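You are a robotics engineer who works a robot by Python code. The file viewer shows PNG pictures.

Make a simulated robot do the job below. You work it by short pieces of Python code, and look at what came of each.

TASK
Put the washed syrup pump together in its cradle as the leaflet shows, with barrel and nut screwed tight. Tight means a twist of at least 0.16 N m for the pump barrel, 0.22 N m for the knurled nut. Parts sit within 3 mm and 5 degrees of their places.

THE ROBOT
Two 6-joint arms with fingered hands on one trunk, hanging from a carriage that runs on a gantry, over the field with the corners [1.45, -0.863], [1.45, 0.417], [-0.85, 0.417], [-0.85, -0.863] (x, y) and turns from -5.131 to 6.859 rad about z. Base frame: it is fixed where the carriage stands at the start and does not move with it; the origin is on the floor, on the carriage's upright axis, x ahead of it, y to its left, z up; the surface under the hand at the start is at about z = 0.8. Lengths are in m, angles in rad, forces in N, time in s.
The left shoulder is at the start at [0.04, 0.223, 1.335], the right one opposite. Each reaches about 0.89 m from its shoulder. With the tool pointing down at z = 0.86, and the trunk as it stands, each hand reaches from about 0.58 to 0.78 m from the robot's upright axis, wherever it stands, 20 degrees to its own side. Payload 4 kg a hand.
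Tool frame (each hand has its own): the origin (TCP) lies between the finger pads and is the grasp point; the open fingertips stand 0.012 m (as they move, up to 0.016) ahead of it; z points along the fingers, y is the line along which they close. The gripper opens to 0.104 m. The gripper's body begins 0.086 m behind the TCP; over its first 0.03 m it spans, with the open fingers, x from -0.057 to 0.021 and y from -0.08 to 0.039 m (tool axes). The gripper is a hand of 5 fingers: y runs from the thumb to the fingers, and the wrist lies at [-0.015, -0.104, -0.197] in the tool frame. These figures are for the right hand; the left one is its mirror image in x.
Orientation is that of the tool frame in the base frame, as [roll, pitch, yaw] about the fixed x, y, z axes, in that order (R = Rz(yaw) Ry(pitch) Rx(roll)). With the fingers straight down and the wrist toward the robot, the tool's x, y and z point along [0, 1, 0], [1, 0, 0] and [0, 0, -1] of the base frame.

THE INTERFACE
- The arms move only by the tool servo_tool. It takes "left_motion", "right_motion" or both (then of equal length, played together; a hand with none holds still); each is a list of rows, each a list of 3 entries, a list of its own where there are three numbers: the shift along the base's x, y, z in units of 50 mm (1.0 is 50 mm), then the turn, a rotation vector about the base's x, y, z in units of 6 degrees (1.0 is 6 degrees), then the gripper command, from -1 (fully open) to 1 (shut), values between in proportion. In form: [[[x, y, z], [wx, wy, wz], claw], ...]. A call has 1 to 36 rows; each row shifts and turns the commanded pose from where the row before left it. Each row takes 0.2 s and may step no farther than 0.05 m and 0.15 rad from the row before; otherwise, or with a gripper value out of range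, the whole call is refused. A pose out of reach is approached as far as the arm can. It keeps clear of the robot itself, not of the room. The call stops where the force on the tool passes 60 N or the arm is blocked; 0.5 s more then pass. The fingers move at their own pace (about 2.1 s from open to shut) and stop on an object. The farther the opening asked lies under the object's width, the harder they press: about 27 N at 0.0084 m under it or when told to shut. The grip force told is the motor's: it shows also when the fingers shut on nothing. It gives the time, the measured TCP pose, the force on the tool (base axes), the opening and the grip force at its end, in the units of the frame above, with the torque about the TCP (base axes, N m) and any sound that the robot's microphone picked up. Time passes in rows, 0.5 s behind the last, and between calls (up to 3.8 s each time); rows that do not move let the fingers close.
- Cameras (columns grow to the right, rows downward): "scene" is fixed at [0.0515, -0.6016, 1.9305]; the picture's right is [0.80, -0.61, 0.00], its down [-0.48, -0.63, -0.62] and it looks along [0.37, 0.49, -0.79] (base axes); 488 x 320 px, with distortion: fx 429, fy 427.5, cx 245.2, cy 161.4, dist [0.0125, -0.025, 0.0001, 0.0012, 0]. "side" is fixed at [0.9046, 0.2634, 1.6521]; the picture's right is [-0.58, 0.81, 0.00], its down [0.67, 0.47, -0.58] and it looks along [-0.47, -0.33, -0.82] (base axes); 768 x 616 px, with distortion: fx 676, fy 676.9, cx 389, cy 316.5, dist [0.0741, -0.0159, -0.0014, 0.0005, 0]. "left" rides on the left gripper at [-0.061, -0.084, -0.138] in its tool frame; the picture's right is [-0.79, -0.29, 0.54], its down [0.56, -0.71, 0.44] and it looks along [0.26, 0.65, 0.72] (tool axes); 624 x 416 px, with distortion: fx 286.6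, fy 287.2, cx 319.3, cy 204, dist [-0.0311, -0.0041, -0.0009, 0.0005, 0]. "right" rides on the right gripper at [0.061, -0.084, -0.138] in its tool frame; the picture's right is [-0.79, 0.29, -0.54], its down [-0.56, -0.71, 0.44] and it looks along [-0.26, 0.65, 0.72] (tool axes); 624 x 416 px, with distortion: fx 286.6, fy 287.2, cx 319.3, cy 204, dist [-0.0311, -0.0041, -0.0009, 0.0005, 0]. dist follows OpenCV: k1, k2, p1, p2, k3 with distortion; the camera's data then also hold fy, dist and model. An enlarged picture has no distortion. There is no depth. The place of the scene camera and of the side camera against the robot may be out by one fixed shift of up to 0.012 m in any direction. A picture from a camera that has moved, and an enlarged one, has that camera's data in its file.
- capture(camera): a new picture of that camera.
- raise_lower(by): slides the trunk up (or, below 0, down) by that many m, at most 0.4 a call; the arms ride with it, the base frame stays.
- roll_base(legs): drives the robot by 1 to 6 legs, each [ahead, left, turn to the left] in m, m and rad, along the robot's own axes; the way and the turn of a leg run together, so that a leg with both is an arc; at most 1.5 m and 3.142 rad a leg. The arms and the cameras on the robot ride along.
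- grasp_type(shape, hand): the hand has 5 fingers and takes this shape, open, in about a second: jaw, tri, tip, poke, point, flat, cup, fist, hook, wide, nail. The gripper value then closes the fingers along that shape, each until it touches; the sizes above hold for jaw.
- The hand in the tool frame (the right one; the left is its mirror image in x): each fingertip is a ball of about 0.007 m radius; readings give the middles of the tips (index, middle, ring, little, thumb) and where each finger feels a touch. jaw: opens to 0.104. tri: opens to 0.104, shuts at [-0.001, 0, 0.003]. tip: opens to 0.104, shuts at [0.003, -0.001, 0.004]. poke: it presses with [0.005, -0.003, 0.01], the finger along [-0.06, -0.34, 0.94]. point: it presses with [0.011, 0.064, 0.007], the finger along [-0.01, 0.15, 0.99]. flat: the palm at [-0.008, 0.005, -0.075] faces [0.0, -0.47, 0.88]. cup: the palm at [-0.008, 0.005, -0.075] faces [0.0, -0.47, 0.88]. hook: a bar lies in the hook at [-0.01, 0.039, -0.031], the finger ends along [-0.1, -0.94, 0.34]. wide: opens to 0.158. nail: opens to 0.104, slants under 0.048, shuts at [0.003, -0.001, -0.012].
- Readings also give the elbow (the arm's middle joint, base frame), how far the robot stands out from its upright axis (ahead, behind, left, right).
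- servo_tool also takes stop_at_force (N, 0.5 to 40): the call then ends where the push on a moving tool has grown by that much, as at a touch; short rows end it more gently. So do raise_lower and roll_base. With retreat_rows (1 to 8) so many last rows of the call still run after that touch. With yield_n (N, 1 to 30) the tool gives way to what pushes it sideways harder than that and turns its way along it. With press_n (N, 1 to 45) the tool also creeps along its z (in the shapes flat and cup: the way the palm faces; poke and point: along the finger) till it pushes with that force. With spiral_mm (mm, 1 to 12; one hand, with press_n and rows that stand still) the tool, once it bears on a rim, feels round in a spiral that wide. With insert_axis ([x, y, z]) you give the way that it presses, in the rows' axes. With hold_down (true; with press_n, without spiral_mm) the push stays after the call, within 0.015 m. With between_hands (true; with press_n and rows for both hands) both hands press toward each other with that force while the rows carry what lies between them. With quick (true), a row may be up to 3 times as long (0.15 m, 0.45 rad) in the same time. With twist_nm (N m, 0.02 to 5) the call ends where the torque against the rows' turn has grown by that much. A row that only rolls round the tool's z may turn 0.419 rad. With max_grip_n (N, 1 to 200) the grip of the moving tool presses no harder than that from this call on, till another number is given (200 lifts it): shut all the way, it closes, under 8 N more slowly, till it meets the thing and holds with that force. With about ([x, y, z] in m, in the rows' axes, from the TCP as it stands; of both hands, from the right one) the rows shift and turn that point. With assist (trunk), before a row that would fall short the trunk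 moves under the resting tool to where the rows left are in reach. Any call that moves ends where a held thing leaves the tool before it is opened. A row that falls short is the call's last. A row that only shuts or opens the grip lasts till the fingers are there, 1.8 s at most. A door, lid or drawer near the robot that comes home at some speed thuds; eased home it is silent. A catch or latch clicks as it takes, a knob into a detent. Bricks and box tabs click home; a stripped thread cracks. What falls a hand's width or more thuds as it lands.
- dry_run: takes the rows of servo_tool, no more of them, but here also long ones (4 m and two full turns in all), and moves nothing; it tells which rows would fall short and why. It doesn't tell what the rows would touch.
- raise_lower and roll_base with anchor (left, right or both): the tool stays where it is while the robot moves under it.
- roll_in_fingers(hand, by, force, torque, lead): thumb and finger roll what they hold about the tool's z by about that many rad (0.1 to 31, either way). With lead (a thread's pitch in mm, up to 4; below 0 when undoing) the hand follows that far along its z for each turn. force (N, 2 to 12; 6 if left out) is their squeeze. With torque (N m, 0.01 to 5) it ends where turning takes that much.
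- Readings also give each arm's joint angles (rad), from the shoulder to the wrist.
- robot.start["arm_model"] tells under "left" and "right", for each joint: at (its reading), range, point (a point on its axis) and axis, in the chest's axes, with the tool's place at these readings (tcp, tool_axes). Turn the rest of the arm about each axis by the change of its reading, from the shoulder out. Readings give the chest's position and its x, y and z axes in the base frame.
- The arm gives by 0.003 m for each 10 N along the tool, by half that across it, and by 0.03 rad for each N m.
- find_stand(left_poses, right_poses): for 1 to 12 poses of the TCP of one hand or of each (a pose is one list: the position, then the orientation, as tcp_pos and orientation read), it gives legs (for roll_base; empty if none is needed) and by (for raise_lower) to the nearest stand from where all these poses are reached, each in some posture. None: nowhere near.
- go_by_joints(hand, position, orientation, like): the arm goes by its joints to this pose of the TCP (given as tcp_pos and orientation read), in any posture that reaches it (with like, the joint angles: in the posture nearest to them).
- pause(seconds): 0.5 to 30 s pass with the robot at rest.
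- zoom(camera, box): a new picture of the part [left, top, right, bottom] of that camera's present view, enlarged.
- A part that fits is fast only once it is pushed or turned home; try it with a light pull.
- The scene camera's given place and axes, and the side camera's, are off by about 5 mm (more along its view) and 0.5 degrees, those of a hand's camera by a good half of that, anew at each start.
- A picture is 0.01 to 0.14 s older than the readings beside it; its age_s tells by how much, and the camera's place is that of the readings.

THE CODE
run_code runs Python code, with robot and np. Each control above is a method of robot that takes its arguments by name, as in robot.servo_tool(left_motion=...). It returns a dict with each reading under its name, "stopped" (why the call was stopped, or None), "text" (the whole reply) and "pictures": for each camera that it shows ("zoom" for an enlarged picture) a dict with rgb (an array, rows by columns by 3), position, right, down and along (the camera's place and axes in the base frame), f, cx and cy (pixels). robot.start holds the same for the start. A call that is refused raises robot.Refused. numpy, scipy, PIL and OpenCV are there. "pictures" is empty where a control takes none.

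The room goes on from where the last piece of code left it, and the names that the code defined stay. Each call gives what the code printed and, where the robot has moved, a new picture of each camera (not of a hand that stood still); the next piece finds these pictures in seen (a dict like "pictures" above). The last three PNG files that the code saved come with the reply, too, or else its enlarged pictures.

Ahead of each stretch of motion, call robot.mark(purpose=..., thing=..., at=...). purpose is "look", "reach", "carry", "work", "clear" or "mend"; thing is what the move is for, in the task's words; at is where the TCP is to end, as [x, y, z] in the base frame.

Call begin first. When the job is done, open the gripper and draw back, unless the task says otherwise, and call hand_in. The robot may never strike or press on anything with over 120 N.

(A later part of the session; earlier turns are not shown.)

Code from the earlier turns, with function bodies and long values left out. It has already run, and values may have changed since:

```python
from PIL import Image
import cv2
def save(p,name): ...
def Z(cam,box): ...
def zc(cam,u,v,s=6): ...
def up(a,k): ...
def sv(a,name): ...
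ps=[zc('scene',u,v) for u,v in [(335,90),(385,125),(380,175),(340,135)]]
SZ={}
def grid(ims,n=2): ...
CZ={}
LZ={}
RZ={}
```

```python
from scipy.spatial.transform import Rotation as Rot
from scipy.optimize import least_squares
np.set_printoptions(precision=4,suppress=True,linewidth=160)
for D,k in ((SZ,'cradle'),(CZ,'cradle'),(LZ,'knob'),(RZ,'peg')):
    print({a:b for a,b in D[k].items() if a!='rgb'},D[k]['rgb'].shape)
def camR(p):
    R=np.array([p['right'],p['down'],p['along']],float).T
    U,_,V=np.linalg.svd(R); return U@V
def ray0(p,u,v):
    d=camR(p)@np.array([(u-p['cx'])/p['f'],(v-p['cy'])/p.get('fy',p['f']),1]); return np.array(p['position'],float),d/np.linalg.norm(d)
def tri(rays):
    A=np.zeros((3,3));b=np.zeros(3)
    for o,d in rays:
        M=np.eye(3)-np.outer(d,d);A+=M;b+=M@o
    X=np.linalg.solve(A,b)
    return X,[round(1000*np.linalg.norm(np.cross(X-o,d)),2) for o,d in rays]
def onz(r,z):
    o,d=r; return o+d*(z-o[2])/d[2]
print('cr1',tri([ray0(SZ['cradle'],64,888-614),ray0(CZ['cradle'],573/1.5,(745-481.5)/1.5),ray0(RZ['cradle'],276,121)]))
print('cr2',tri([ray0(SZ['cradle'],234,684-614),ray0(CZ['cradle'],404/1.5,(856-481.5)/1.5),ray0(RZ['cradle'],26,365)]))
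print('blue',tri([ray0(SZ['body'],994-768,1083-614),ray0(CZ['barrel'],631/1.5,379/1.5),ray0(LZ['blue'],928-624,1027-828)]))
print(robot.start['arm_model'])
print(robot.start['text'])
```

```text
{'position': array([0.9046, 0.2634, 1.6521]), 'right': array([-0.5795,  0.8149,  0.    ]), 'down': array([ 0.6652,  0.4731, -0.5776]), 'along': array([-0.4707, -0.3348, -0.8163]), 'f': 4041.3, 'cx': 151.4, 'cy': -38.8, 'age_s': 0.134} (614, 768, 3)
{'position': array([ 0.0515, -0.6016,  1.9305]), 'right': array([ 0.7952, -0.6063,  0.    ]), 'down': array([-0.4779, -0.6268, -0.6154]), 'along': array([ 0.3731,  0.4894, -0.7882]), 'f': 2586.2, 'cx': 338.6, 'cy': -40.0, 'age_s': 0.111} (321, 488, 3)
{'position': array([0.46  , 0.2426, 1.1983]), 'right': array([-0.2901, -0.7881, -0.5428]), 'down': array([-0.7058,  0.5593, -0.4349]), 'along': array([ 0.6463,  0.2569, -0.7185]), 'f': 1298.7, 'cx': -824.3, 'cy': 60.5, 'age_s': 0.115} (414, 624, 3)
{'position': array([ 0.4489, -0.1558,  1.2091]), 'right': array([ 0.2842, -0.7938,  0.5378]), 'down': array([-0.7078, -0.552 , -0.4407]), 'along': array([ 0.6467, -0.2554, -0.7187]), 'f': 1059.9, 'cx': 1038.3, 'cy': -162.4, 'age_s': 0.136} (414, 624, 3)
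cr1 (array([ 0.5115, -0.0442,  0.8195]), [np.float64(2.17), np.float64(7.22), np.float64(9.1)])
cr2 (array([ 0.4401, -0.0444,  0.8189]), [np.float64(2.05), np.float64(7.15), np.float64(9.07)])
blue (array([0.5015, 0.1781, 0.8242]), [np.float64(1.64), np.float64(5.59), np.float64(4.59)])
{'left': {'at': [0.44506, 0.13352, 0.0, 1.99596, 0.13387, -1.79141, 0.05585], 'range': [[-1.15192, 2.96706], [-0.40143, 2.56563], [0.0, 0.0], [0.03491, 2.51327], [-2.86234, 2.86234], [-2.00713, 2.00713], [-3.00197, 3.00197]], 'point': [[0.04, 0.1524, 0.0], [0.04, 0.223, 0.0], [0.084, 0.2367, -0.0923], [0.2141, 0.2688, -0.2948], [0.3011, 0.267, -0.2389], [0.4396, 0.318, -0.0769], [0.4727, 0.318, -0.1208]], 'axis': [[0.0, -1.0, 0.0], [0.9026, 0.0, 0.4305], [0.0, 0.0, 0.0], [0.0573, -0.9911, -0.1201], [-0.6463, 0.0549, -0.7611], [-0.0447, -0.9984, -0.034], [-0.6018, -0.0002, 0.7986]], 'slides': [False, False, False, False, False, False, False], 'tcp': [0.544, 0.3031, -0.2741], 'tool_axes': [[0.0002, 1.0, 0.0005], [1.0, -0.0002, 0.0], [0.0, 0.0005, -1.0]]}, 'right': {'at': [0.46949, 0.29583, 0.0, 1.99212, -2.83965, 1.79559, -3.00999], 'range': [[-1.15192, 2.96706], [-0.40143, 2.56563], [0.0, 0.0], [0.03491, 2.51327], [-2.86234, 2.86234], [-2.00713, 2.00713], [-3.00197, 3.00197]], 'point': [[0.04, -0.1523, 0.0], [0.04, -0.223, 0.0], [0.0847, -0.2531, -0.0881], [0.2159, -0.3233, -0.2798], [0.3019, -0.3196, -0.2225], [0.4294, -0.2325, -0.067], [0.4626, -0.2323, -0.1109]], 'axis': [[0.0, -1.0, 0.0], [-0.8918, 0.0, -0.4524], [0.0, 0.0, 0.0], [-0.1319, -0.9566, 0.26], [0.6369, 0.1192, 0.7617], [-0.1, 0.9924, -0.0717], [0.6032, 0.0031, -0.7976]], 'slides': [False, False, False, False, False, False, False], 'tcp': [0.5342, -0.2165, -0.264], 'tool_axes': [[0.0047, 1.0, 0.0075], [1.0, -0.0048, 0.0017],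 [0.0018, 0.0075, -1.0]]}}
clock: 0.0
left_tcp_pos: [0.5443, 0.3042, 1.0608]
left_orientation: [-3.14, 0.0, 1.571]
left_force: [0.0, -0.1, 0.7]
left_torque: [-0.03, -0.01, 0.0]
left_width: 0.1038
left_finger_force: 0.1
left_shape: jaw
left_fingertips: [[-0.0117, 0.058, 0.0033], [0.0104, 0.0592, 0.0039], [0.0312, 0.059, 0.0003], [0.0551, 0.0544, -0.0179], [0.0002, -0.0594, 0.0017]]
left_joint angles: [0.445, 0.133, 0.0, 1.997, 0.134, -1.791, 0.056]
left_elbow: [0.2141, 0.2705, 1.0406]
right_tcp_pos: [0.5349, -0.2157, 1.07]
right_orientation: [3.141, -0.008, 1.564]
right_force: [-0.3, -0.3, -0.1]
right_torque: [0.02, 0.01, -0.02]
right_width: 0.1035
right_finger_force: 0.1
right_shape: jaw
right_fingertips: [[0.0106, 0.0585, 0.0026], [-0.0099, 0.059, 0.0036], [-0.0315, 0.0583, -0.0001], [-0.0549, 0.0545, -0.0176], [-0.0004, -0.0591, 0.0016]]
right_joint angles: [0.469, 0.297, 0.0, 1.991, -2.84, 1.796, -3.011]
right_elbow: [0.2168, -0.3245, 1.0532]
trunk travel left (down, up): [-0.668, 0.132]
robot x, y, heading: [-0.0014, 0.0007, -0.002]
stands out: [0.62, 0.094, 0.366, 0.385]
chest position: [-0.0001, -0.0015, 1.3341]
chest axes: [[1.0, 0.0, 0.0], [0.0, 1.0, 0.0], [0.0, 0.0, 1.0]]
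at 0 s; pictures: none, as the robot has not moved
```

```python
SIZE={'scene':(488,320),'side':(768,616),'left':(624,416),'right':(624,416)}
CC={c:np.zeros(6) for c in SIZE}     # camera-frame corrections: dp, dr
SHOT={}                              # per-stop pose corrections of the hand cameras
def pose(p):
    c=p['cam']; R=camR(p); k=CC[c]+SHOT.get(p.get('shot'),0)
    return np.array(p['position'],float)+R@k[:3], R@Rot.from_rotvec(k[3:]).as_matrix()
def proj(p,X):
    o,R=pose(p); Y=(np.asarray(X,float)-o)@R
    x=Y[...,0]/Y[...,2]; y=Y[...,1]/Y[...,2]
    if p.get('dist') is not None:
        k1,k2,p1,p2,k3=p['dist']; r2=x*x+y*y; s=1+k1*r2+k2*r2*r2+k3*r2**3
        x,y=x*s+2*p1*x*y+p2*(r2+2*x*x), y*s+p1*(r2+2*y*y)+2*p2*x*y
    return np.stack([p['f']*x+p['cx'],p.get('fy',p['f'])*y+p['cy']],-1)
def ray(p,u,v):
    o,R=pose(p)
    if p.get('dist') is not None:
        K=np.array([[p['f'],0,p['cx']],[0,p.get('fy',p['f']),p['cy']],[0,0,1.]])
        x,y=cv2.undistortPoints(np.array([[[u,v]]],float),K,np.array(p['dist'],float))[0,0]
    else: x,y=(u-p['cx'])/p['f'],(v-p['cy'])/p['f']
    d=R@np.array([x,y,1]); return o,d/np.linalg.norm(d)
STOP=[0]
def tag(p,cam):
    p=dict(p); p['cam']=cam; p['shot']=(cam,STOP[0]) if cam in('left','right') else None; return p
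def cap(cam): return tag(robot.capture(camera=cam)['pictures'][cam],cam)
def zt(cam,u,v,s=6): return tag(zc(cam,u,v,s),cam)
def look(cam,X,s=6,full=None):
    full=full or cap(cam); u,v=proj(full,X); return zt(cam,u,v,s)
for D,c in ((SZ,'side'),(CZ,'scene'),(LZ,'left'),(RZ,'right')):
    for k in D: D[k]=tag(D[k],c)
def blob(p,uv,kind,rad):
    im=np.asarray(p['rgb']).astype(np.float32); R,G,B=im[...,0],im[...,1],im[...,2]
    if kind=='teal': m=(R>0.72*G)
    elif kind=='rack':
        g=im.mean(2); y,x=int(uv[1]),int(uv[0]); w=int(rad*2)
        bg=np.percentile(g[max(0,y-w):y+w,max(0,x-w):x+w],35); m=g>bg+30
    elif kind=='red': m=(R>1.7*G)&(R>1.7*B)
    elif kind=='blue': m=(B>1.35*R)&(B>1.15*G)
    m=m.astype(np.uint8)
    if kind in('red','blue','rack'): m=cv2.morphologyEx(m,cv2.MORPH_CLOSE,np.ones((3,3),np.uint8))
    cs,_=cv2.findContours(m,cv2.RETR_LIST,cv2.CHAIN_APPROX_NONE); best=None
    for c in cs:
        h=cv2.convexHull(c); M=cv2.moments(h)
        if not(0.45*np.pi*rad**2<M['m00']<2.6*np.pi*rad**2): continue
        x0,y0,w,hh=cv2.boundingRect(h)
        if x0<=0 or y0<=0 or x0+w>=m.shape[1] or y0+hh>=m.shape[0]: continue
        q=np.array([M['m10'],M['m01']])/M['m00']; d=np.linalg.norm(q-uv)
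        if best is None or d<best[0]: best=(d,q,h)
    return best
F0={c:cap(c) for c in SIZE}
LM={}
S=F0['side']
for n,(u,v,z,k) in dict(c1=(375,370,.82,'teal'),c2=(403,336,.82,'teal'),c3=(479,380,.82,'teal'),c4=(452,417,.82,'teal'),
   p1=(314,347,.82,'teal'),p2=(328,332,.82,'teal'),p3=(345,342,.82,'teal'),p4=(331,357,.82,'teal'),
   r1=(152,358,.82,'rack'),r2=(188,325,.82,'rack'),r3=(579,583,.82,'rack'),red=(350,399,.824,'red'),blue=(513,447,.824,'blue')).items():
    LM[n]=dict(X=onz(ray(S,u,v),z),kind=k,r={'red':.006,'blue':.0075}.get(k,.0032))
LM['r4']=dict(X=onz(ray(CZ['riser'],(999-732)/1.5,(1087-963)/1.5),.82),kind='rack',r=.0032)
OBS=[]
def detect(cam,names,tol=0.02,full=None,show=None):
    full=full or cap(cam); W,H=SIZE[cam]; out=[]
    for n in names:
        L=LM[n]; o,R=pose(full); dep=(L['X']-o)@R[:,2]
        if dep<0.05: continue
        u,v=proj(full,L['X'])
        if not(3<u<W-3 and 3<v<H-3): continue
        p=zt(cam,u,v,6); uv=proj(p,L['X']); rad=L['r']*p['f']/dep
        b=blob(p,uv,L['kind'],rad)
        if b is None or b[0]*dep/p['f']>tol: continue
        q={k:w for k,w in p.items() if k!='rgb'}
        out.append((n,q,b[1]))
        if show is not None:
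            im=np.asarray(p['rgb']).astype(np.uint8).copy(); cv2.polylines(im,[b[2]],True,(255,0,255),1)
            t=cv2.getRectSubPix(im,(120,120),tuple(map(float,b[1]))); cv2.putText(t,cam[:2]+' '+n,(2,12),0,0.45,(255,255,0),1); show.append(t)
    return out
sh=[]
cand={c:detect(c,LM,full=F0[c],show=sh) for c in SIZE}
sv(grid(sh,10),'a.png')
for c in cand:
    for n,p,uv in cand[c]: print(c,n,(uv-proj(p,LM[n]['X'])).round(1))
```

```text
scene c3 [-9.5 -2.6]
scene p3 [  2.4 -23.4]
scene r1 [-5.4 -3.8]
scene r2 [-5.8 -1.5]
scene r3 [-9.  -7.1]
scene red [-10.8   6.6]
scene blue [-12.9   3.1]
scene r4 [ 0.  -0.4]
side c1 [-2.8 -6.6]
side c2 [-0.2 -6.7]
side c3 [ 0.2 -4.4]
side c4 [ 0.6 -1.9]
side p1 [ 1.7 -3.4]
side p2 [-1.3 -2.4]
side p3 [-1.  -0.6]
side p4 [2.6 0.2]
side r1 [-2.  -1.5]
side r2 [-1.5 -5.3]
side r3 [-3.9  5.3]
side red [2.4 1.4]
side blue [ 0.7 -2.3]
left r3 [ 11.5 -31.3]
left blue [ 11.6 -15. ]
left r4 [ 38.9 -44.2]
right c1 [ 19.1 -43.6]
right p2 [58.3 14.2]
right p3 [65.3 14.3]
right p4 [37.7 88.8]
right r1 [21.7 22.2]
right r2 [24.9 21.8]
right red [58.7 52.9]
at 0 s; pictures: a.png
```

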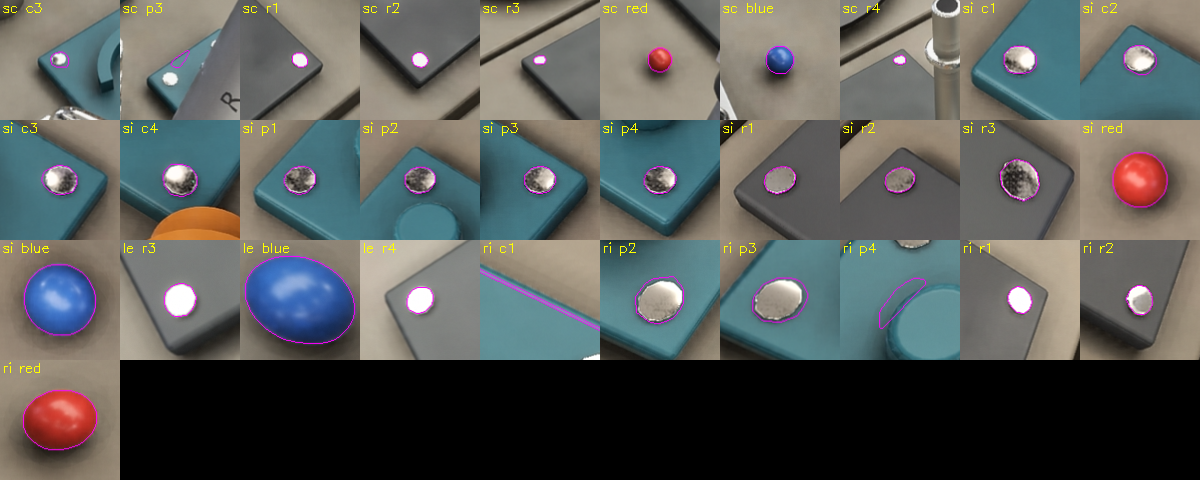

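```python
def blob(p,uv,kind,rad):
    im=np.asarray(p['rgb']).astype(np.float32); R,G,B=im[...,0],im[...,1],im[...,2]
    y,x=int(uv[1]),int(uv[0]); w=int(rad*2.5); sl=(slice(max(0,y-w),max(1,y+w)),slice(max(0,x-w),max(1,x+w)))
    if kind=='teal':
        ra=(R+2)/(G+2)
        if ra[sl].size==0: return None
        bg=np.percentile(ra[sl],15); m=ra>(0.4*bg+0.6*1.0)
    elif kind=='rack':
        g=im.mean(2)
        if g[sl].size==0: return None
        bg=np.percentile(g[sl],35); hi=np.percentile(g[sl],97); m=g>bg+max(25,0.4*(hi-bg))
    elif kind=='red': m=(R>1.7*G)&(R>1.7*B)
    elif kind=='blue': m=(B>1.35*R)&(B>1.15*G)
    m=m.astype(np.uint8)
    if kind in('red','blue','rack'): m=cv2.morphologyEx(m,cv2.MORPH_CLOSE,np.ones((3,3),np.uint8))
    cs,_=cv2.findContours(m,cv2.RETR_EXTERNAL if kind in('red','blue') else cv2.RETR_LIST,cv2.CHAIN_APPROX_NONE); best=None
    for c in cs:
        if len(c)<12: continue
        h=cv2.convexHull(c); M=cv2.moments(h)
        if not(0.4*np.pi*rad**2<M['m00']<2.6*np.pi*rad**2): continue
        (_,_),(a,b),_=cv2.fitEllipse(c)
        if min(a,b)/max(a,b)<0.45 or cv2.contourArea(c)<0.8*M['m00']: continue
        x0,y0,ww,hh=cv2.boundingRect(h)
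        if x0<=0 or y0<=0 or x0+ww>=m.shape[1] or y0+hh>=m.shape[0]: continue
        q=np.array([M['m10'],M['m01']])/M['m00']; d=np.linalg.norm(q-uv)
        if best is None or d<best[0]: best=(d,q,h)
    return best
sh=[]
cand={c:detect(c,LM,tol=0.025,full=F0[c],show=sh) for c in SIZE}
sv(grid(sh,10),'a.png')
for c in cand:
    for n,p,uv in cand[c]: print(c,n,(uv-proj(p,LM[n]['X'])).round(1))
```

```text
scene c1 [-8.2 -1.4]
scene c2 [-9.3 -0.7]
scene c3 [-10.5  -3.4]
scene c4 [-10.3  -4.9]
scene p3 [-7.4 -4.5]
scene r1 [-5.3 -3.9]
scene r2 [-5.7 -1.4]
scene r3 [-9.1 -7. ]
scene red [-10.8   6.7]
scene blue [-12.9   3.1]
scene r4 [ 0.  -0.4]
side c1 [-3.4 -6.7]
side c2 [-0.6 -7.8]
side c3 [ 1.3 -4.5]
side c4 [ 1.1 -1.9]
side p1 [ 1.7 -3.4]
side p2 [-1.3 -2.4]
side p3 [-1.2 -0.5]
side p4 [2.6 0.4]
side r1 [-2.  -1.4]
side r2 [-1.5 -5.4]
side red [2.4 1.4]
side blue [ 0.7 -2.3]
left r3 [ 11.7 -31.4]
left blue [ 11.6 -15. ]
left r4 [ 38.9 -44.3]
right c1 [75.9 29. ]
right p1 [48.7 21.9]
right p2 [58.3 15.4]
right p3 [63.8 14.2]
right p4 [52.9 18.4]
right r1 [21.8 22.2]
right red [58.7 52.8]
at 0 s; pictures: a.png
```

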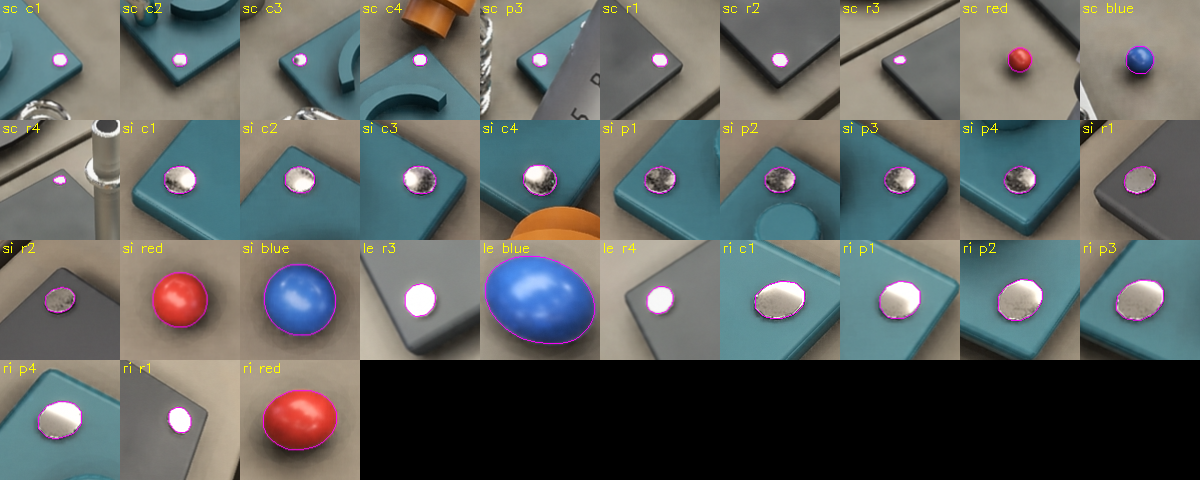

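```python
OBS=[o for c in cand for o in cand[c]]
def strip(p): return {k:w for k,w in p.items() if k!='rgb'}
def addrel(cam,n,duv):
    u,v=proj(F0[cam],LM[n]['X']); p=strip(zt(cam,u,v,6)); OBS.append((n,p,proj(p,LM[n]['X'])+np.array(duv)))
addrel('side','r3',(-3.9,5.3)); addrel('right','r2',(24.9,21.8))
OBS.append(('c2',strip(RZ['cradle']),np.array([26.5,364.5])))
PLANES=[['c1','c2','c3','c4'],['p1','p2','p3','p4'],['r1','r2','r3','r4']]
PRI=[]   # extra priors: (name, axis, value, sigma)
def BA(verbose=True):
    names=[n for n in LM if any(o[0]==n for o in OBS)]
    shots=sorted({o[1]['shot'] for o in OBS if o[1]['shot']},key=str)
    cams=list(SIZE)
    x0=np.concatenate([CC[c] for c in cams]+[np.zeros(3)]+[SHOT.get(s,np.zeros(6)) for s in shots]+[LM[n]['X'] for n in names])
    R0=[camR(o[1]) for o in OBS]; P0=np.array([o[1]['position'] for o in OBS],float); R0=np.array(R0)
    ci=np.array([cams.index(o[1]['cam']) for o in OBS]); si=np.array([shots.index(o[1]['shot']) if o[1]['shot'] else len(shots) for o in OBS]); li=np.array([names.index(o[0]) for o in OBS])
    xy=np.array([[(o[2][0]-o[1]['cx'])/o[1]['f'],(o[2][1]-o[1]['cy'])/o[1]['f']] for o in OBS])
    sig=np.array([{'scene':.0004,'side':.00025,'left':.0007,'right':.0007}[o[1]['cam']] for o in OBS])
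    ns=len(shots)
    def un(x): return x[:24].reshape(4,6),x[24:27],x[27:27+6*ns].reshape(ns,6),x[27+6*ns:].reshape(-1,3)
    def rp(x):
        C,sh,Sx,X=un(x); k=C[ci]+np.vstack([Sx,np.zeros(6)])[si]
        o=P0+np.einsum('nij,nj->ni',R0,k[:,:3]); R=R0@Rot.from_rotvec(k[:,3:]).as_matrix()
        Y=np.einsum('ni,nij->nj',X[li]-o,R); return Y[:,:2]/Y[:,2:]-xy,Y[:,2]
    def f(x):
        C,sh,Sx,X=un(x); e,_=rp(x); e=e/sig[:,None]; nn=np.linalg.norm(e,axis=1,keepdims=True); e=e/(1+(nn/3)**2)**.25
        r=[e.ravel(),sh/.006]
        for i,c in enumerate(cams):
            if c in('scene','side'):
                r+= [(C[i,:3]-camR(F0[c]).T@sh)/np.array([.003,.003,.006]),C[i,3:]/.005]
            else: r+=[C[i,:3]/np.array([.0017,.0017,.003]),C[i,3:]/.003]
        r.append((Sx/np.array([.0004]*3+[.0012]*3)).ravel())
        for pl in PLANES:
            z=np.array([X[names.index(n),2] for n in pl if n in names]); r.append((z-z.mean())/.0002)
        for n,a,v,s in PRI: r.append([(X[names.index(n),a]-v)/s])
        return np.concatenate(r)
    s=least_squares(f,x0,x_scale=1e-3); C,sh,Sx,X=un(s.x)
    for i,c in enumerate(cams): CC[c]=C[i].copy()
    for i,k in enumerate(shots): SHOT[k]=Sx[i].copy()
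    cov=np.linalg.inv(s.jac.T@s.jac); sd=np.sqrt(np.diag(cov))[27+6*ns:].reshape(-1,3)
    for i,n in enumerate(names): LM[n]['X']=X[i].copy()
    e,dep=rp(s.x); em=np.linalg.norm(e,axis=1)*dep*1000
    if verbose:
        print('cost',round(2*s.cost,1),'n',len(OBS),'shift',sh*1000)
        for c in cams: print(c,CC[c]*1000)
        for k in shots[-6:]: print(k,SHOT[k]*1000)
        for i,n in enumerate(names): print(n,X[i],(sd[i]*1000).round(1))
    print('resid mm rms',np.sqrt((em**2).mean()).round(2),[(OBS[i][0],OBS[i][1]['cam'],OBS[i][1]['shot'],em[i].round(2)) for i in np.argsort(-em)[:5]])
BA()
```

```text
cost 7.9 n 36 shift [ 2.2684 -4.5663 -2.5374]
scene [ 5.2328  4.5117 -0.2963 -4.0231  5.296   4.0498]
side [-5.3488  1.3738  1.3994 -2.5009 -2.4645  3.4302]
left [ 0.962   0.5722 -0.0839 -1.0734  1.0504 -0.5387]
right [ 0.0169 -1.236  -1.74    1.5373 -0.7212 -0.1499]
('left', 0) [ 0.0533  0.0317 -0.0015 -0.1717  0.1681 -0.0862]
('right', 0) [ 0.0009 -0.0684 -0.0309  0.246  -0.1154 -0.024 ]
c1 [ 0.5154 -0.0489  0.8114] [1.9 1.6 2.7]
c2 [ 0.4435 -0.049   0.8114] [1.8 1.6 2.7]
c3 [0.4434 0.0828 0.8114] [1.8 1.6 2.7]
c4 [0.5153 0.0829 0.8114] [1.9 1.6 2.7]
p1 [ 0.5355 -0.1438  0.8113] [1.9 1.7 2.7]
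p2 [ 0.5035 -0.1439  0.8113] [1.9 1.7 2.7]
p3 [ 0.5034 -0.1119  0.8114] [1.9 1.6 2.7]
p4 [ 0.5354 -0.1119  0.8113] [1.9 1.7 2.7]
r1 [ 0.6855 -0.3233  0.8114] [2.3 2.3 2.7]
r2 [ 0.6136 -0.3234  0.8114] [2.1 2.3 2.7]
r3 [0.6129 0.3178 0.8114] [2.1 2.1 2.7]
red [ 0.5734 -0.0483  0.8089] [2.  1.6 2.7]
blue [0.5053 0.1721 0.8106] [1.9 1.7 2.8]
r4 [0.685  0.318  0.8114] [2.3 2.1 2.7]
resid mm rms 0.07 [('r3', 'scene', None, np.float64(0.17)), ('red', 'scene', None, np.float64(0.15)), ('p3', 'scene', None, np.float64(0.12)), ('c2', 'side', None, np.float64(0.12)), ('blue', 'scene', None, np.float64(0.1))]
at 0 s; pictures: 127_zoom.png, 128_zoom.png
```

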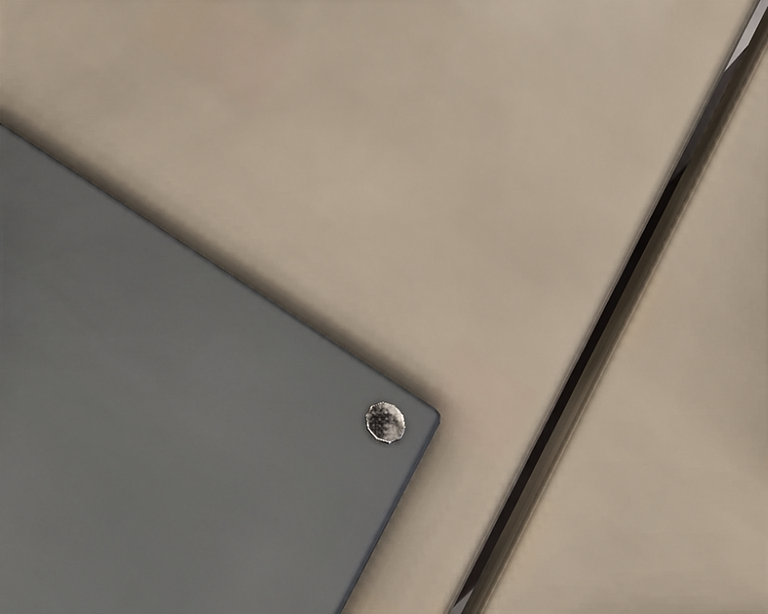

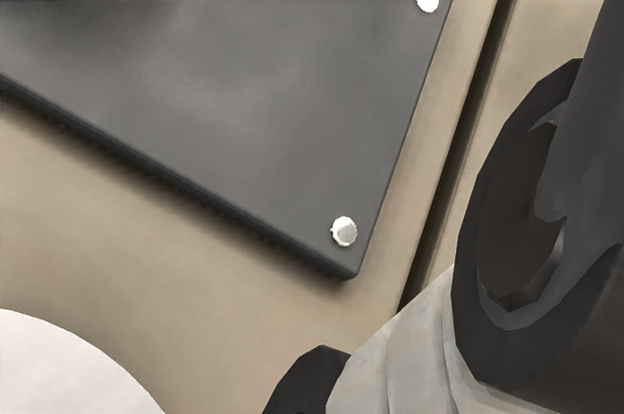

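```python
TH=np.linspace(0,2*np.pi,180,endpoint=False)
def circ(c,r,ax=None):
    c=np.asarray(c,float)
    if ax is None: a,b=np.array([1.,0,0]),np.array([0,1.,0])
    else:
        ax=np.asarray(ax,float)/np.linalg.norm(ax); a=np.cross(ax,[0.3,0.9,0.1]); a/=np.linalg.norm(a); b=np.cross(ax,a)
    return c+r*(np.cos(TH)[:,None]*a+np.sin(TH)[:,None]*b)
def bb(p,c,r):
    q=proj(p,circ(c,r)); return dict(L=q[:,0].min(),R=q[:,0].max(),T=q[:,1].min(),B=q[:,1].max())
def V(p,off=(0,0),k=1,**e):
    return p,{a:((b-off[0 if a in 'LR' else 1])+.5)/k-.5 for a,b in e.items()}
def fitc(name,views,z0=.83,xy=None,z=None,r=None):
    p,e=views[0]; u=np.mean([e[a] for a in 'LR' if a in e] or [300]); v=np.mean([e[a] for a in 'TB' if a in e] or [300])
    x0=np.r_[onz(ray(p,u,v),z0),.012]
    def f(x):
        res=[]
        for p,e in views:
            b=bb(p,x[:3],x[3]); s=np.linalg.norm(pose(p)[0]-x[:3])/p['f']*1000
            res+=[(b[a]-e[a])*s for a in e]
        if xy is not None: res+=list((x[:2]-xy[:2])*1e5)
        if z is not None: res.append((x[2]-z)*1e5)
        if r is not None: res.append((x[3]-r)*1e5)
        return np.array(res)
    s=least_squares(f,x0,x_scale=1e-3); print('%-14s'%name,s.x[:3],'D=%.1f'%(s.x[3]*2000),'res',np.abs(s.fun).max().round(2)); return s.x
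G={}
def FC(n,*v,**k): G[n]=fitc(n,v,**k); return G[n]
FC('lid',V(SZ['lid'],L=124,R=637,T=99,B=503),V(RZ['lid'],(0,414),L=95,T=432),V(CZ['lid'],(0,963),1.5,R=609,T=1013,B=1404))
FC('lidbig',V(SZ['lid'],L=383,R=533,T=281,B=400),V(RZ['lid'],(0,414),L=193,R=326,T=554,B=700))
FC('lidsm',V(SZ['lid'],L=247,R=318,T=208,B=263),V(RZ['lid'],(0,414),L=403,R=458,T=667,B=736),V(CZ['lid'],(0,963),1.5,L=438,R=499,T=1255,B=1310))
FC('springtop',V(SZ['spring'],(768,0),L=1185,R=1293,T=83),V(RZ['spring'],(624,0),L=837,R=985,T=137,B=258),V(CZ['spring'],(732,481.5),1.5,L=1014,R=1096,T=670))
FC('springbot',V(SZ['spring'],(768,0),L=1197,R=1301,B=337),V(RZ['spring'],(624,0),R=999,B=272),V(CZ['spring'],(732,481.5),1.5,L=1014,R=1094,B=851))
FC('bossA',V(SZ['body'],(768,614),L=1183,R=1318,T=858,B=981),V(CZ['knob'],(732,0),1.5,L=831,R=913,T=98,B=163),V(LZ['body'],(624,0),L=893,R=1103,T=118,B=294))
FC('bossAin',V(SZ['body'],(768,614),L=1209,R=1292,T=883,B=960),V(LZ['body'],(624,0),L=931,R=1059,T=150,B=258))
FC('bossB',V(SZ['body'],(768,614),L=986,R=1078,T=718,B=797),V(CZ['knob'],(732,0),1.5,L=915,R=973,T=221,B=266))
FC('bossBin',V(SZ['body'],(768,614),L=998,R=1067,T=729,B=788),z=G['bossB'][2])
FC('bodyAtop',V(SZ['body'],(768,614),R=1348,B=1039),V(LZ['body'],(624,0),L=838,B=343),V(CZ['knob'],(732,0),1.5,L=811),xy=G['bossA'])
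FC('bodyAbot',V(SZ['body'],(768,614),B=1080),xy=G['bossA'],r=G['bodyAtop'][3])
FC('bodyBtop',V(SZ['body'],(768,614),L=956),xy=G['bossB'],z=G['bodyAtop'][2])
FC('bartop',V(SZ['barrel'],L=358,T=97,B=266),V(CZ['barrel'],(0,0),1.5,L=247,R=355,T=7,B=88),V(LZ['barrel'],(0,414),L=146,T=643),z0=.92)
FC('barin',V(SZ['barrel'],L=383,T=111,B=254),V(LZ['barrel'],(0,414),L=163,T=671),xy=G['bartop'],z0=.92)
FC('barfl',V(SZ['barrel'],L=311,B=333),V(CZ['barrel'],(0,0),1.5,L=244,R=372,B=131),V(LZ['barrel'],(0,414),L=141,T=617),xy=G['bartop'],z0=.9)
FC('barbot',V(SZ['barrel'],L=205,B=537),V(CZ['barrel'],(0,0),1.5,L=293,R=395,B=326),z0=.8)
FC('ristop',V(SZ['riser'],(768,614),L=1254,R=1350,T=804,B=897),V(CZ['riser'],(732,963),1.5,L=1048,R=1095,T=989,B=1021),V(LZ['riser'],(624,414),L=813,R=894,T=455,B=524),z0=.92)
FC('risfl',V(SZ['riser'],(768,614),L=1205,R=1351,B=982),V(CZ['riser'],(732,963),1.5,L=1037,R=1109,B=1097),V(LZ['riser'],(624,414),L=840,R=960,B=617),z0=.9)
FC('risfoot',V(SZ['riser'],(768,614),L=1148,R=1286,B=1133),V(CZ['riser'],(732,963),1.5,L=1042,R=1112,B=1273),V(LZ['riser'],(624,414),L=945,R=1051,B=781))
FC('risbot',V(SZ['riser'],(768,614),L=1142,B=1157),V(CZ['riser'],(732,963),1.5,B=1299),V(LZ['riser'],(624,414),R=1062,B=804),xy=G['risfoot'])
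FC('plutop',V(SZ['riser'],(768,614),L=1043,R=1096,T=678,B=730),V(CZ['riser'],(732,963),1.5,L=1124,R=1152,T=1131,B=1151),V(LZ['plunger'],(0,828),L=228,R=279,T=877,B=917),z0=.9)
FC('pistop',V(SZ['riser'],(768,614),L=953,R=1097,T=822,B=958),V(CZ['riser'],(732,963),1.5,L=1101,R=1179,T=1308,B=1364),V(LZ['plunger'],(0,828),L=260,R=388,T=1073,B=1168))
FC('pisbot',V(SZ['riser'],(768,614),L=949,B=983),V(CZ['riser'],(732,963),1.5,B=1386),V(LZ['plunger'],(0,828),B=1191),xy=G['pistop'])
FC('nuthole',V(SZ['nut'],(0,614),L=351,R=399,T=881,B=922),V(RZ['nut'],(624,414),L=939,R=966,T=596,B=624))
FC('nuttop',V(SZ['nut'],(0,614),L=274,R=482,T=818,B=995),xy=G['nuthole'])
FC('nutbot',V(SZ['nut'],(0,614),R=500,B=1044),V(RZ['nut'],(624,414),L=867,B=693),xy=G['nuthole'])
FC('spotop',V(SZ['cradle'],(0,614),L=556,R=655,T=697,B=782),V(CZ['cradle'],(0,481.5),1.5,L=139,R=209,T=687,B=742))
FC('spobot',V(SZ['cradle'],(0,614),R=662,B=817),V(CZ['cradle'],(0,481.5),1.5,L=134,B=769),xy=G['spotop'])
def ortho(p,c,half,z,res=.0002):
    n=int(2*half/res); g=(np.arange(n)-n/2)*res
    X=np.stack([c[0]-g[:,None]+0*g[None,:],c[1]-g[None,:]+0*g[:,None],np.full((n,n),z)],-1)
    q=proj(p,X).astype(np.float32); return cv2.remap(np.asarray(p['rgb']).astype(np.uint8),q[...,0],q[...,1],cv2.INTER_CUBIC)
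print('arc end',tri([ray(SZ['cradle'],290,752-614),ray(CZ['cradle'],391/1.5,(776-481.5)/1.5)]))
print('arc end',tri([ray(SZ['cradle'],205,868-614),ray(CZ['cradle'],477/1.5,(711-481.5)/1.5),ray(RZ['cradle'],106,127)]))
print('arc end',tri([ray(SZ['cradle'],186,882-614),ray(RZ['cradle'],136,109)]))
cc=np.mean([LM[n]['X'] for n in PLANES[0]],0); print(cc)
sv(np.hstack([ortho(SZ['cradle'],cc,.075,.8186),ortho(CZ['cradle'],cc,.075,.8186)]),'a.png')
```

```text
lid            [ 0.4897 -0.2627  0.8286] D=131.7 res 0.23
lidbig         [ 0.4895 -0.237   0.8282] D=38.3 res 0.15
lidsm          [ 0.4897 -0.2966  0.8285] D=18.3 res 0.26
springtop      [ 0.4607 -0.1047  0.8755] D=26.1 res 0.41
springbot      [ 0.4607 -0.1043  0.8051] D=26.3 res 0.76
bossA          [0.4504 0.2022 0.8355] D=30.3 res 0.82
bossAin        [0.4505 0.2024 0.8354] D=18.6 res 0.42
bossB          [0.4424 0.1425 0.836 ] D=20.5 res 0.19
bossBin        [0.4426 0.1428 0.836 ] D=15.4 res 0.1
bodyAtop       [0.4504 0.2022 0.8246] D=47.3 res 0.88
bodyAbot       [0.4504 0.2022 0.8036] D=47.3 res 0.0
bodyBtop       [0.4424 0.1425 0.8246] D=31.3 res 0.0
bartop         [0.4475 0.2781 0.9358] D=37.6 res 0.63
barin          [0.4475 0.2781 0.9365] D=30.8 res 1.53
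barfl          [0.4475 0.2781 0.9162] D=45.2 res 1.15
barbot         [0.4472 0.2794 0.8042] D=38.4 res 0.02
ristop         [0.6491 0.2173 0.9541] D=16.6 res 0.49
risfl          [0.649  0.217  0.9216] D=26.1 res 0.51
risfoot        [0.6491 0.2168 0.8277] D=27.0 res 0.73
risbot         [0.6491 0.2168 0.8116] D=26.4 res 0.53
plutop         [0.6412 0.1674 0.9302] D=9.8 res 0.39
pistop         [0.641  0.1669 0.8258] D=28.9 res 0.6
pisbot         [0.641  0.1669 0.8132] D=29.5 res 0.36
nuthole        [ 0.6582 -0.2203  0.8354] D=11.0 res 0.21
nuttop         [ 0.6582 -0.2203  0.8334] D=48.0 res 0.44
nutbot         [ 0.6582 -0.2203  0.8112] D=48.8 res 0.13
spotop         [0.411  0.0381 0.8227] D=23.7 res 0.6
spobot         [0.411  0.0381 0.8109] D=29.4 res 0.27
arc end (array([ 0.4561, -0.0243,  0.8182]), [np.float64(0.44), np.float64(0.44)])
arc end (array([ 0.4952, -0.0218,  0.819 ]), [np.float64(0.1), np.float64(0.27), np.float64(0.33)])
arc end (array([ 0.5018, -0.0232,  0.8201]), [np.float64(0.39), np.float64(0.39)])
[0.4794 0.0169 0.8114]
at 0 s; pictures: a.png
```

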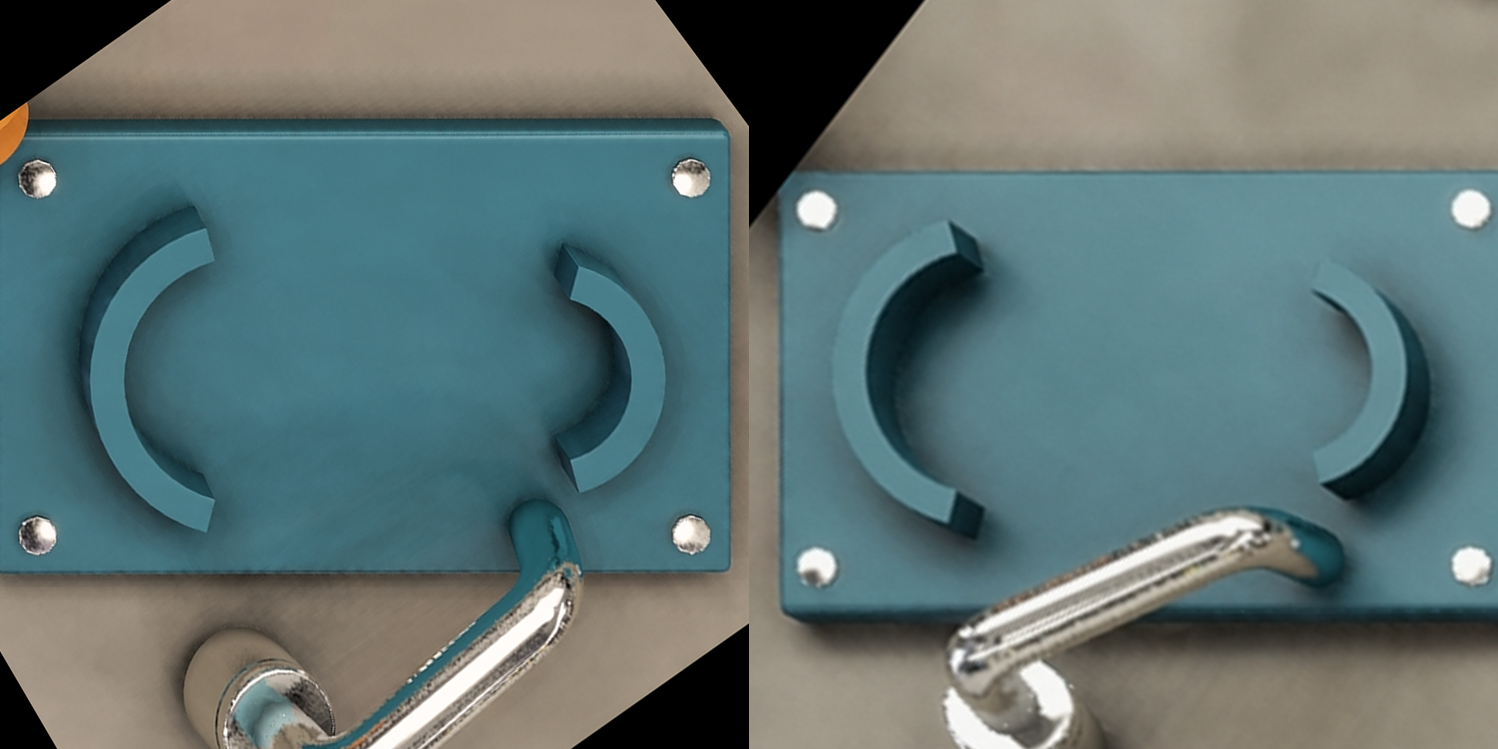

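```python
ZT=0.8026
a=look('side',[.43,.012,.83]); b=look('scene',[.43,.012,.83]); SPO=(a,b)
# leaflet: rectify the 'from above' panel
p=zt('right',318,200,6); q=zt('scene',365,192,6)
sv(grid([a,up(b['rgb'],1.5),p,up(q['rgb'],1.5)]),'a.png')
print('table edge',onz(ray(S,281,222),ZT),onz(ray(S,600,397),ZT))
print('cabinet',onz(ray(S,447,137),0),onz(ray(S,638,225),0))
print('leaflet',onz(ray(S,354,549),ZT),tri([ray(S,232,613),ray(F0['scene'],319,62)]))
print('tap',tri([ray(S,152,158),ray(F0['scene'],360,312)]))
print('pegs',onz(ray(S,399,488),.826),onz(ray(S,329,341),.822))
AM=robot.start['arm_model']
JI=[0,1,3,4,5,6]
def fk(side,q):
    m=AM[side]; R=np.eye(3); t=np.zeros(3); pts=[]; axs=[]
    for k,j in enumerate(JI):
        P=np.array(m['point'][j]); A=np.array(m['axis'][j]); A=A/np.linalg.norm(A)
        pts.append(R@P+t); axs.append(R@A)
        Rj=Rot.from_rotvec(A*(q[k]-m['at'][j])).as_matrix()
        t=t+R@(P-Rj@P); R=R@Rj
    return R@np.array(m['tcp'])+t,R@np.array(m['tool_axes']).T,np.array(pts),np.array(axs)
def lims(side): return np.array([AM[side]['range'][j] for j in JI])
def ik(side,P,Rt,q0,it=60):
    q=np.array(q0,float); L=lims(side)
    for i in range(it):
        p,R,pts,axs=fk(side,q); e=np.r_[P-p,0.3*Rot.from_matrix(Rt@R.T).as_rotvec()]
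        if np.linalg.norm(e)<2e-4: break
        J=np.vstack([np.cross(axs,p-pts).T,0.3*axs.T]); dq=np.linalg.solve(J.T@J+1e-4*np.eye(6),J.T@e)
        q=np.clip(q+dq*min(1,0.3/np.abs(dq).max()),L[:,0],L[:,1])
    return q,np.linalg.norm(e),min((q-L[:,0]).min(),(L[:,1]-q).min())
R0=np.array([[0,1,0],[1,0,0],[0,0,-1.]]).T
def RT(head=0,lean=0,roll=0):
    # head: heading of tool y; lean>0: wrist swings down/back; roll: about tool y
    return Rot.from_euler('z',head,degrees=True).as_matrix()@R0@Rot.from_euler('x',-lean,degrees=True).as_matrix()@Rot.from_euler('y',roll,degrees=True).as_matrix()
print(RT(0,20)[:,2])
Q0={s:np.array([AM[s]['at'][j] for j in JI]) for s in AM}
def hrange(side,P,lean=0):
    q,e,m=ik(side,P,RT(0,lean),Q0[side])
    if e>1e-3: return None
    out=[]
    for sg in(-1,1):
        qq=q.copy(); h=0
        while abs(h)<180:
            q2,e,m=ik(side,P,RT(h+sg*10,lean),qq)
            if e>1e-3 or m<0.03: break
            qq=q2;h+=sg*10
        out.append(h)
    return out
for dz in(-.64,-.56,-.50,-.42):
    print('dz',dz)
    for x in(.45,.52,.6,.68):
        print('  x',x,[(y,hrange('right',np.array([x,y,dz]))) for y in(-.3,-.15,0,.12,.25)])
```

```text
table edge [ 0.3693 -0.3514  0.8026] [0.3654 0.2331 0.8026]
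cabinet [-0.8077 -0.7068 -0.    ] [-0.7978  0.0337 -0.    ]
leaflet [0.7325 0.0779 0.8026] (array([0.8813, 0.0863, 1.0685]), [np.float64(1.62), np.float64(1.62)])
tap (array([ 0.4653, -0.5071,  0.9311]), [np.float64(1.72), np.float64(1.72)])
pegs [0.6449 0.0841 0.826 ] [ 0.5205 -0.127   0.822 ]
[ 0.342   0.     -0.9397]
dz -0.64
  x 0.45 [(-0.3, None), (-0.15, None), (0, None), (0.12, None), (0.25, None)]
  x 0.52 [(-0.3, None), (-0.15, None), (0, None), (0.12, None), (0.25, None)]
  x 0.6 [(-0.3, None), (-0.15, None), (0, None), (0.12, None), (0.25, None)]
  x 0.68 [(-0.3, None), (-0.15, None), (0, None), (0.12, None), (0.25, None)]
dz -0.56
  x 0.45 [(-0.3, None), (-0.15, None), (0, None), (0.12, None), (0.25, None)]
  x 0.52 [(-0.3, None), (-0.15, None), (0, None), (0.12, None), (0.25, None)]
  x 0.6 [(-0.3, None), (-0.15, None), (0, None), (0.12, None), (0.25, None)]
  x 0.68 [(-0.3, None), (-0.15, None), (0, None), (0.12, None), (0.25, None)]
dz -0.5
  x 0.45 [(-0.3, None), (-0.15, None), (0, None), (0.12, None), (0.25, None)]
  x 0.52 [(-0.3, None), (-0.15, None), (0, None), (0.12, None), (0.25, None)]
  x 0.6 [(-0.3, None), (-0.15, None), (0, None), (0.12, None), (0.25, None)]
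  x 0.68 [(-0.3, None), (-0.15, None), (0, None), (0.12, None), (0.25, None)]
dz -0.42
  x 0.45 [(-0.3, [-10, 0]), (-0.15, None), (0, None), (0.12, None), (0.25, None)]
  x 0.52 [(-0.3, None), (-0.15, None), (0, None), (0.12, None), (0.25, None)]
  x 0.6 [(-0.3, None), (-0.15, None), (0, None), (0.12, None), (0.25, None)]
  x 0.68 [(-0.3, None), (-0.15, None), (0, None), (0.12, None), (0.25, None)]
at 0 s; pictures: a.png
```

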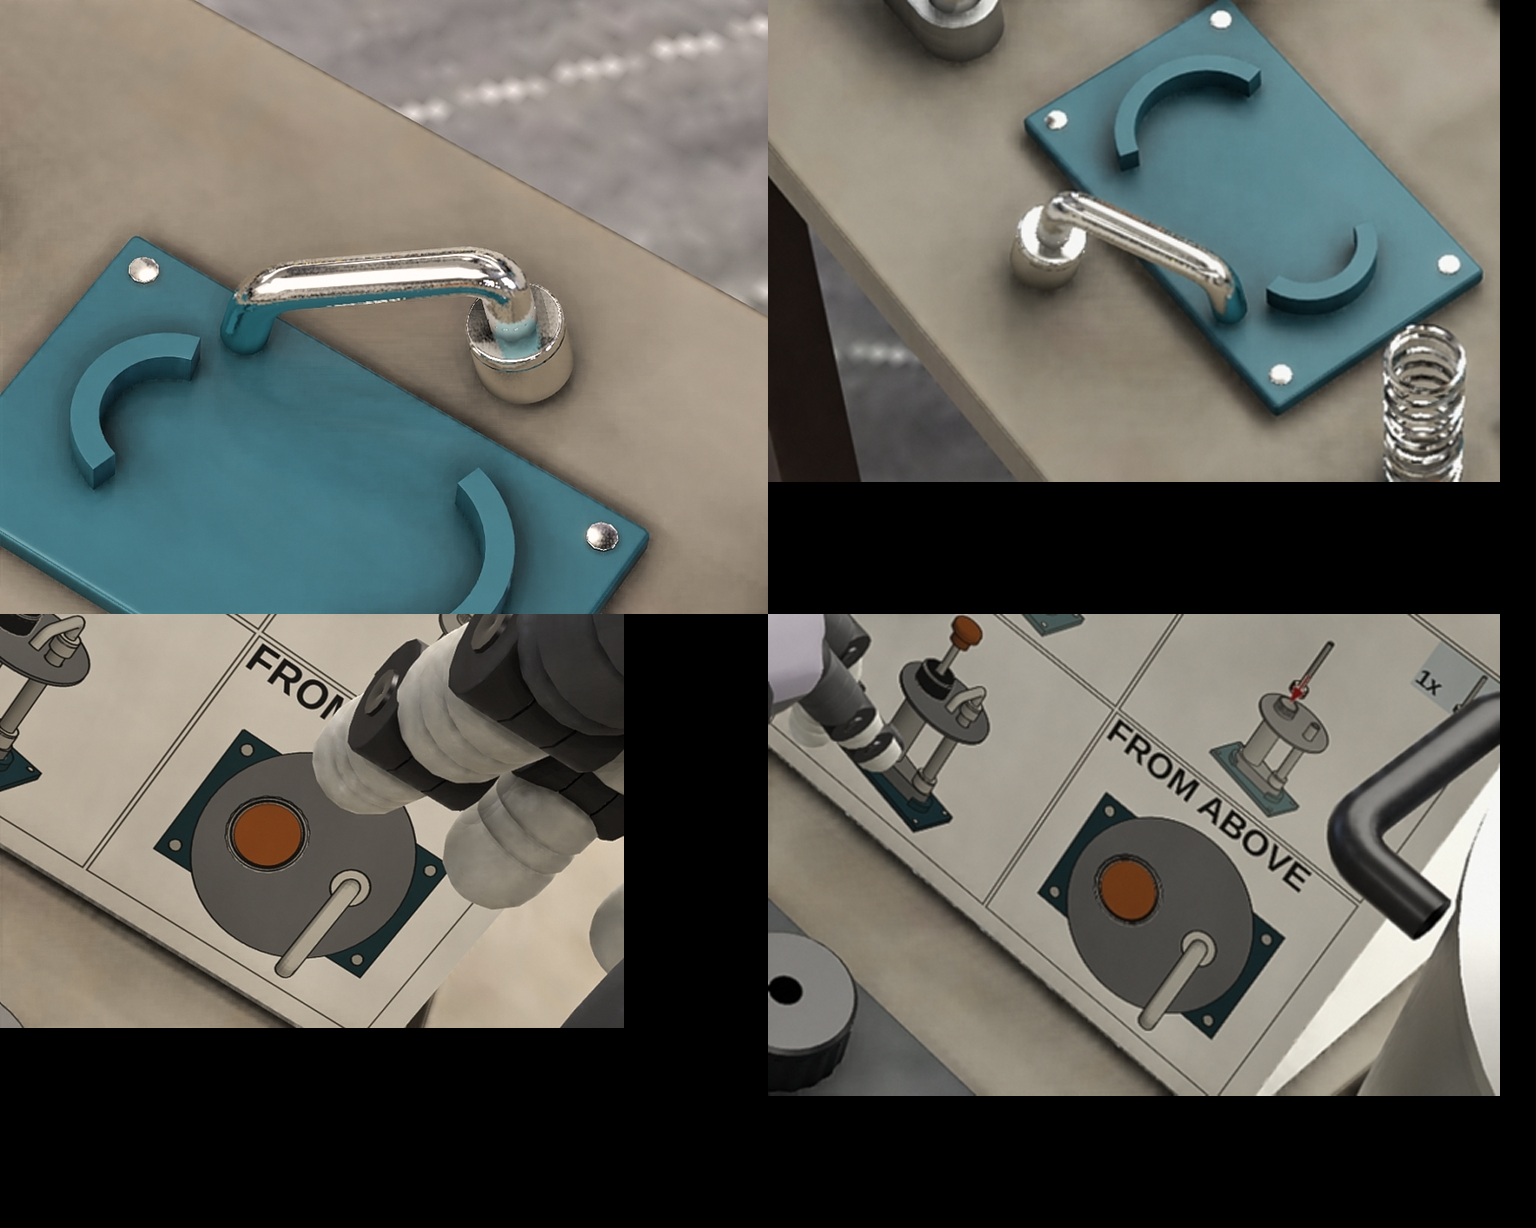

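```python
print(fk('right',Q0['right'])[:2])
for P in([.53,-.22,-.3],[.53,-.22,-.4],[.53,-.22,-.5],[.65,-.22,-.5],[.65,0,-.5]):
    print(P,ik('right',np.array(P),RT(0),Q0['right'],200))
r=robot.dry_run(right_motion=[[[0,0,-1],[0,0,0],-1]]*5); print(r['text'])
r=robot.dry_run(right_motion=[[[0,1,-1],[0,0,0],-1]]*5); print(r['text'])
r=robot.dry_run(left_motion=[[[0,-1,-1],[0,0,0],-1]]*5); print(r['text']); print(r.keys())
```

```text
(array([ 0.5342, -0.2165, -0.264 ]), array([[ 0.0047,  1.    ,  0.0018],
       [ 1.    , -0.0048,  0.0075],
       [ 0.0075,  0.0017, -1.    ]]))
[0.53, -0.22, -0.3] (array([ 0.3854,  0.3016,  1.9783, -2.848 ,  1.7004, -3.002 ]), np.float64(0.006250269980534438), np.float64(0.0))
[0.53, -0.22, -0.4] (array([ 0.2216,  0.2598,  1.8436, -2.8623,  1.4123, -3.002 ]), np.float64(0.028202806911773827), np.float64(0.0))
[0.53, -0.22, -0.5] (array([ 0.143 ,  0.2095,  1.6148, -2.8623,  1.1153, -3.002 ]), np.float64(0.056906858439429095), np.float64(0.0))
[0.65, -0.22, -0.5] (array([ 0.5193,  0.1466,  1.0724, -2.8623,  0.9613, -3.002 ]), np.float64(0.09344535432196598), np.float64(0.0))
[0.65, 0, -0.5] (array([ 0.5695, -0.2407,  1.0673, -2.8623,  1.0083, -3.002 ]), np.float64(0.21016455516578644), np.float64(0.0))
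right hand would fall short: row 2, 3, 4, 5 (row 2: joint 4, 6 at its end (1 is at the shoulder); short by 0.041 m and 0.017 rad; another posture of the arm reaches the last pose; with assist the robot looks for a place from which the rows are in reach)
right fingertips at the last pose, as now bent (base frame): [[0.592, -0.206, 0.818], [0.593, -0.227, 0.817], [0.593, -0.248, 0.821], [0.589, -0.272, 0.839], [0.475, -0.216, 0.819]]
right hand would fall short: row 1, 2, 3, 4, 5 (row 1: joint 4, 6 at its end (1 is at the shoulder); short by 0.06 m and 0.017 rad; no clear posture reaches the last pose from here; with assist the robot looks for a place from which the rows are in reach)
right fingertips at the last pose, as now bent (base frame): [[0.592, 0.044, 0.818], [0.593, 0.023, 0.817], [0.593, 0.002, 0.821], [0.589, -0.022, 0.839], [0.475, 0.034, 0.819]]
left hand would fall short: row 2, 3, 4, 5 (row 2: the arm would meet the robot's body; short by 0.017 m and 0.0 rad; the last pose is in reach with the trunk moved by 0.1 m; with assist the robot looks for a place from which the rows are in reach)
left fingertips at the last pose, as now bent (base frame): [[0.602, 0.042, 0.808], [0.603, 0.063, 0.807], [0.603, 0.084, 0.811], [0.599, 0.108, 0.829], [0.485, 0.053, 0.809]]
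dict_keys(['stopped', 'text', 'left hand would fall short', 'left fingertips at the last pose, as now bent (base frame)', 'pictures'])
at 0 s; pictures: scene, side
```

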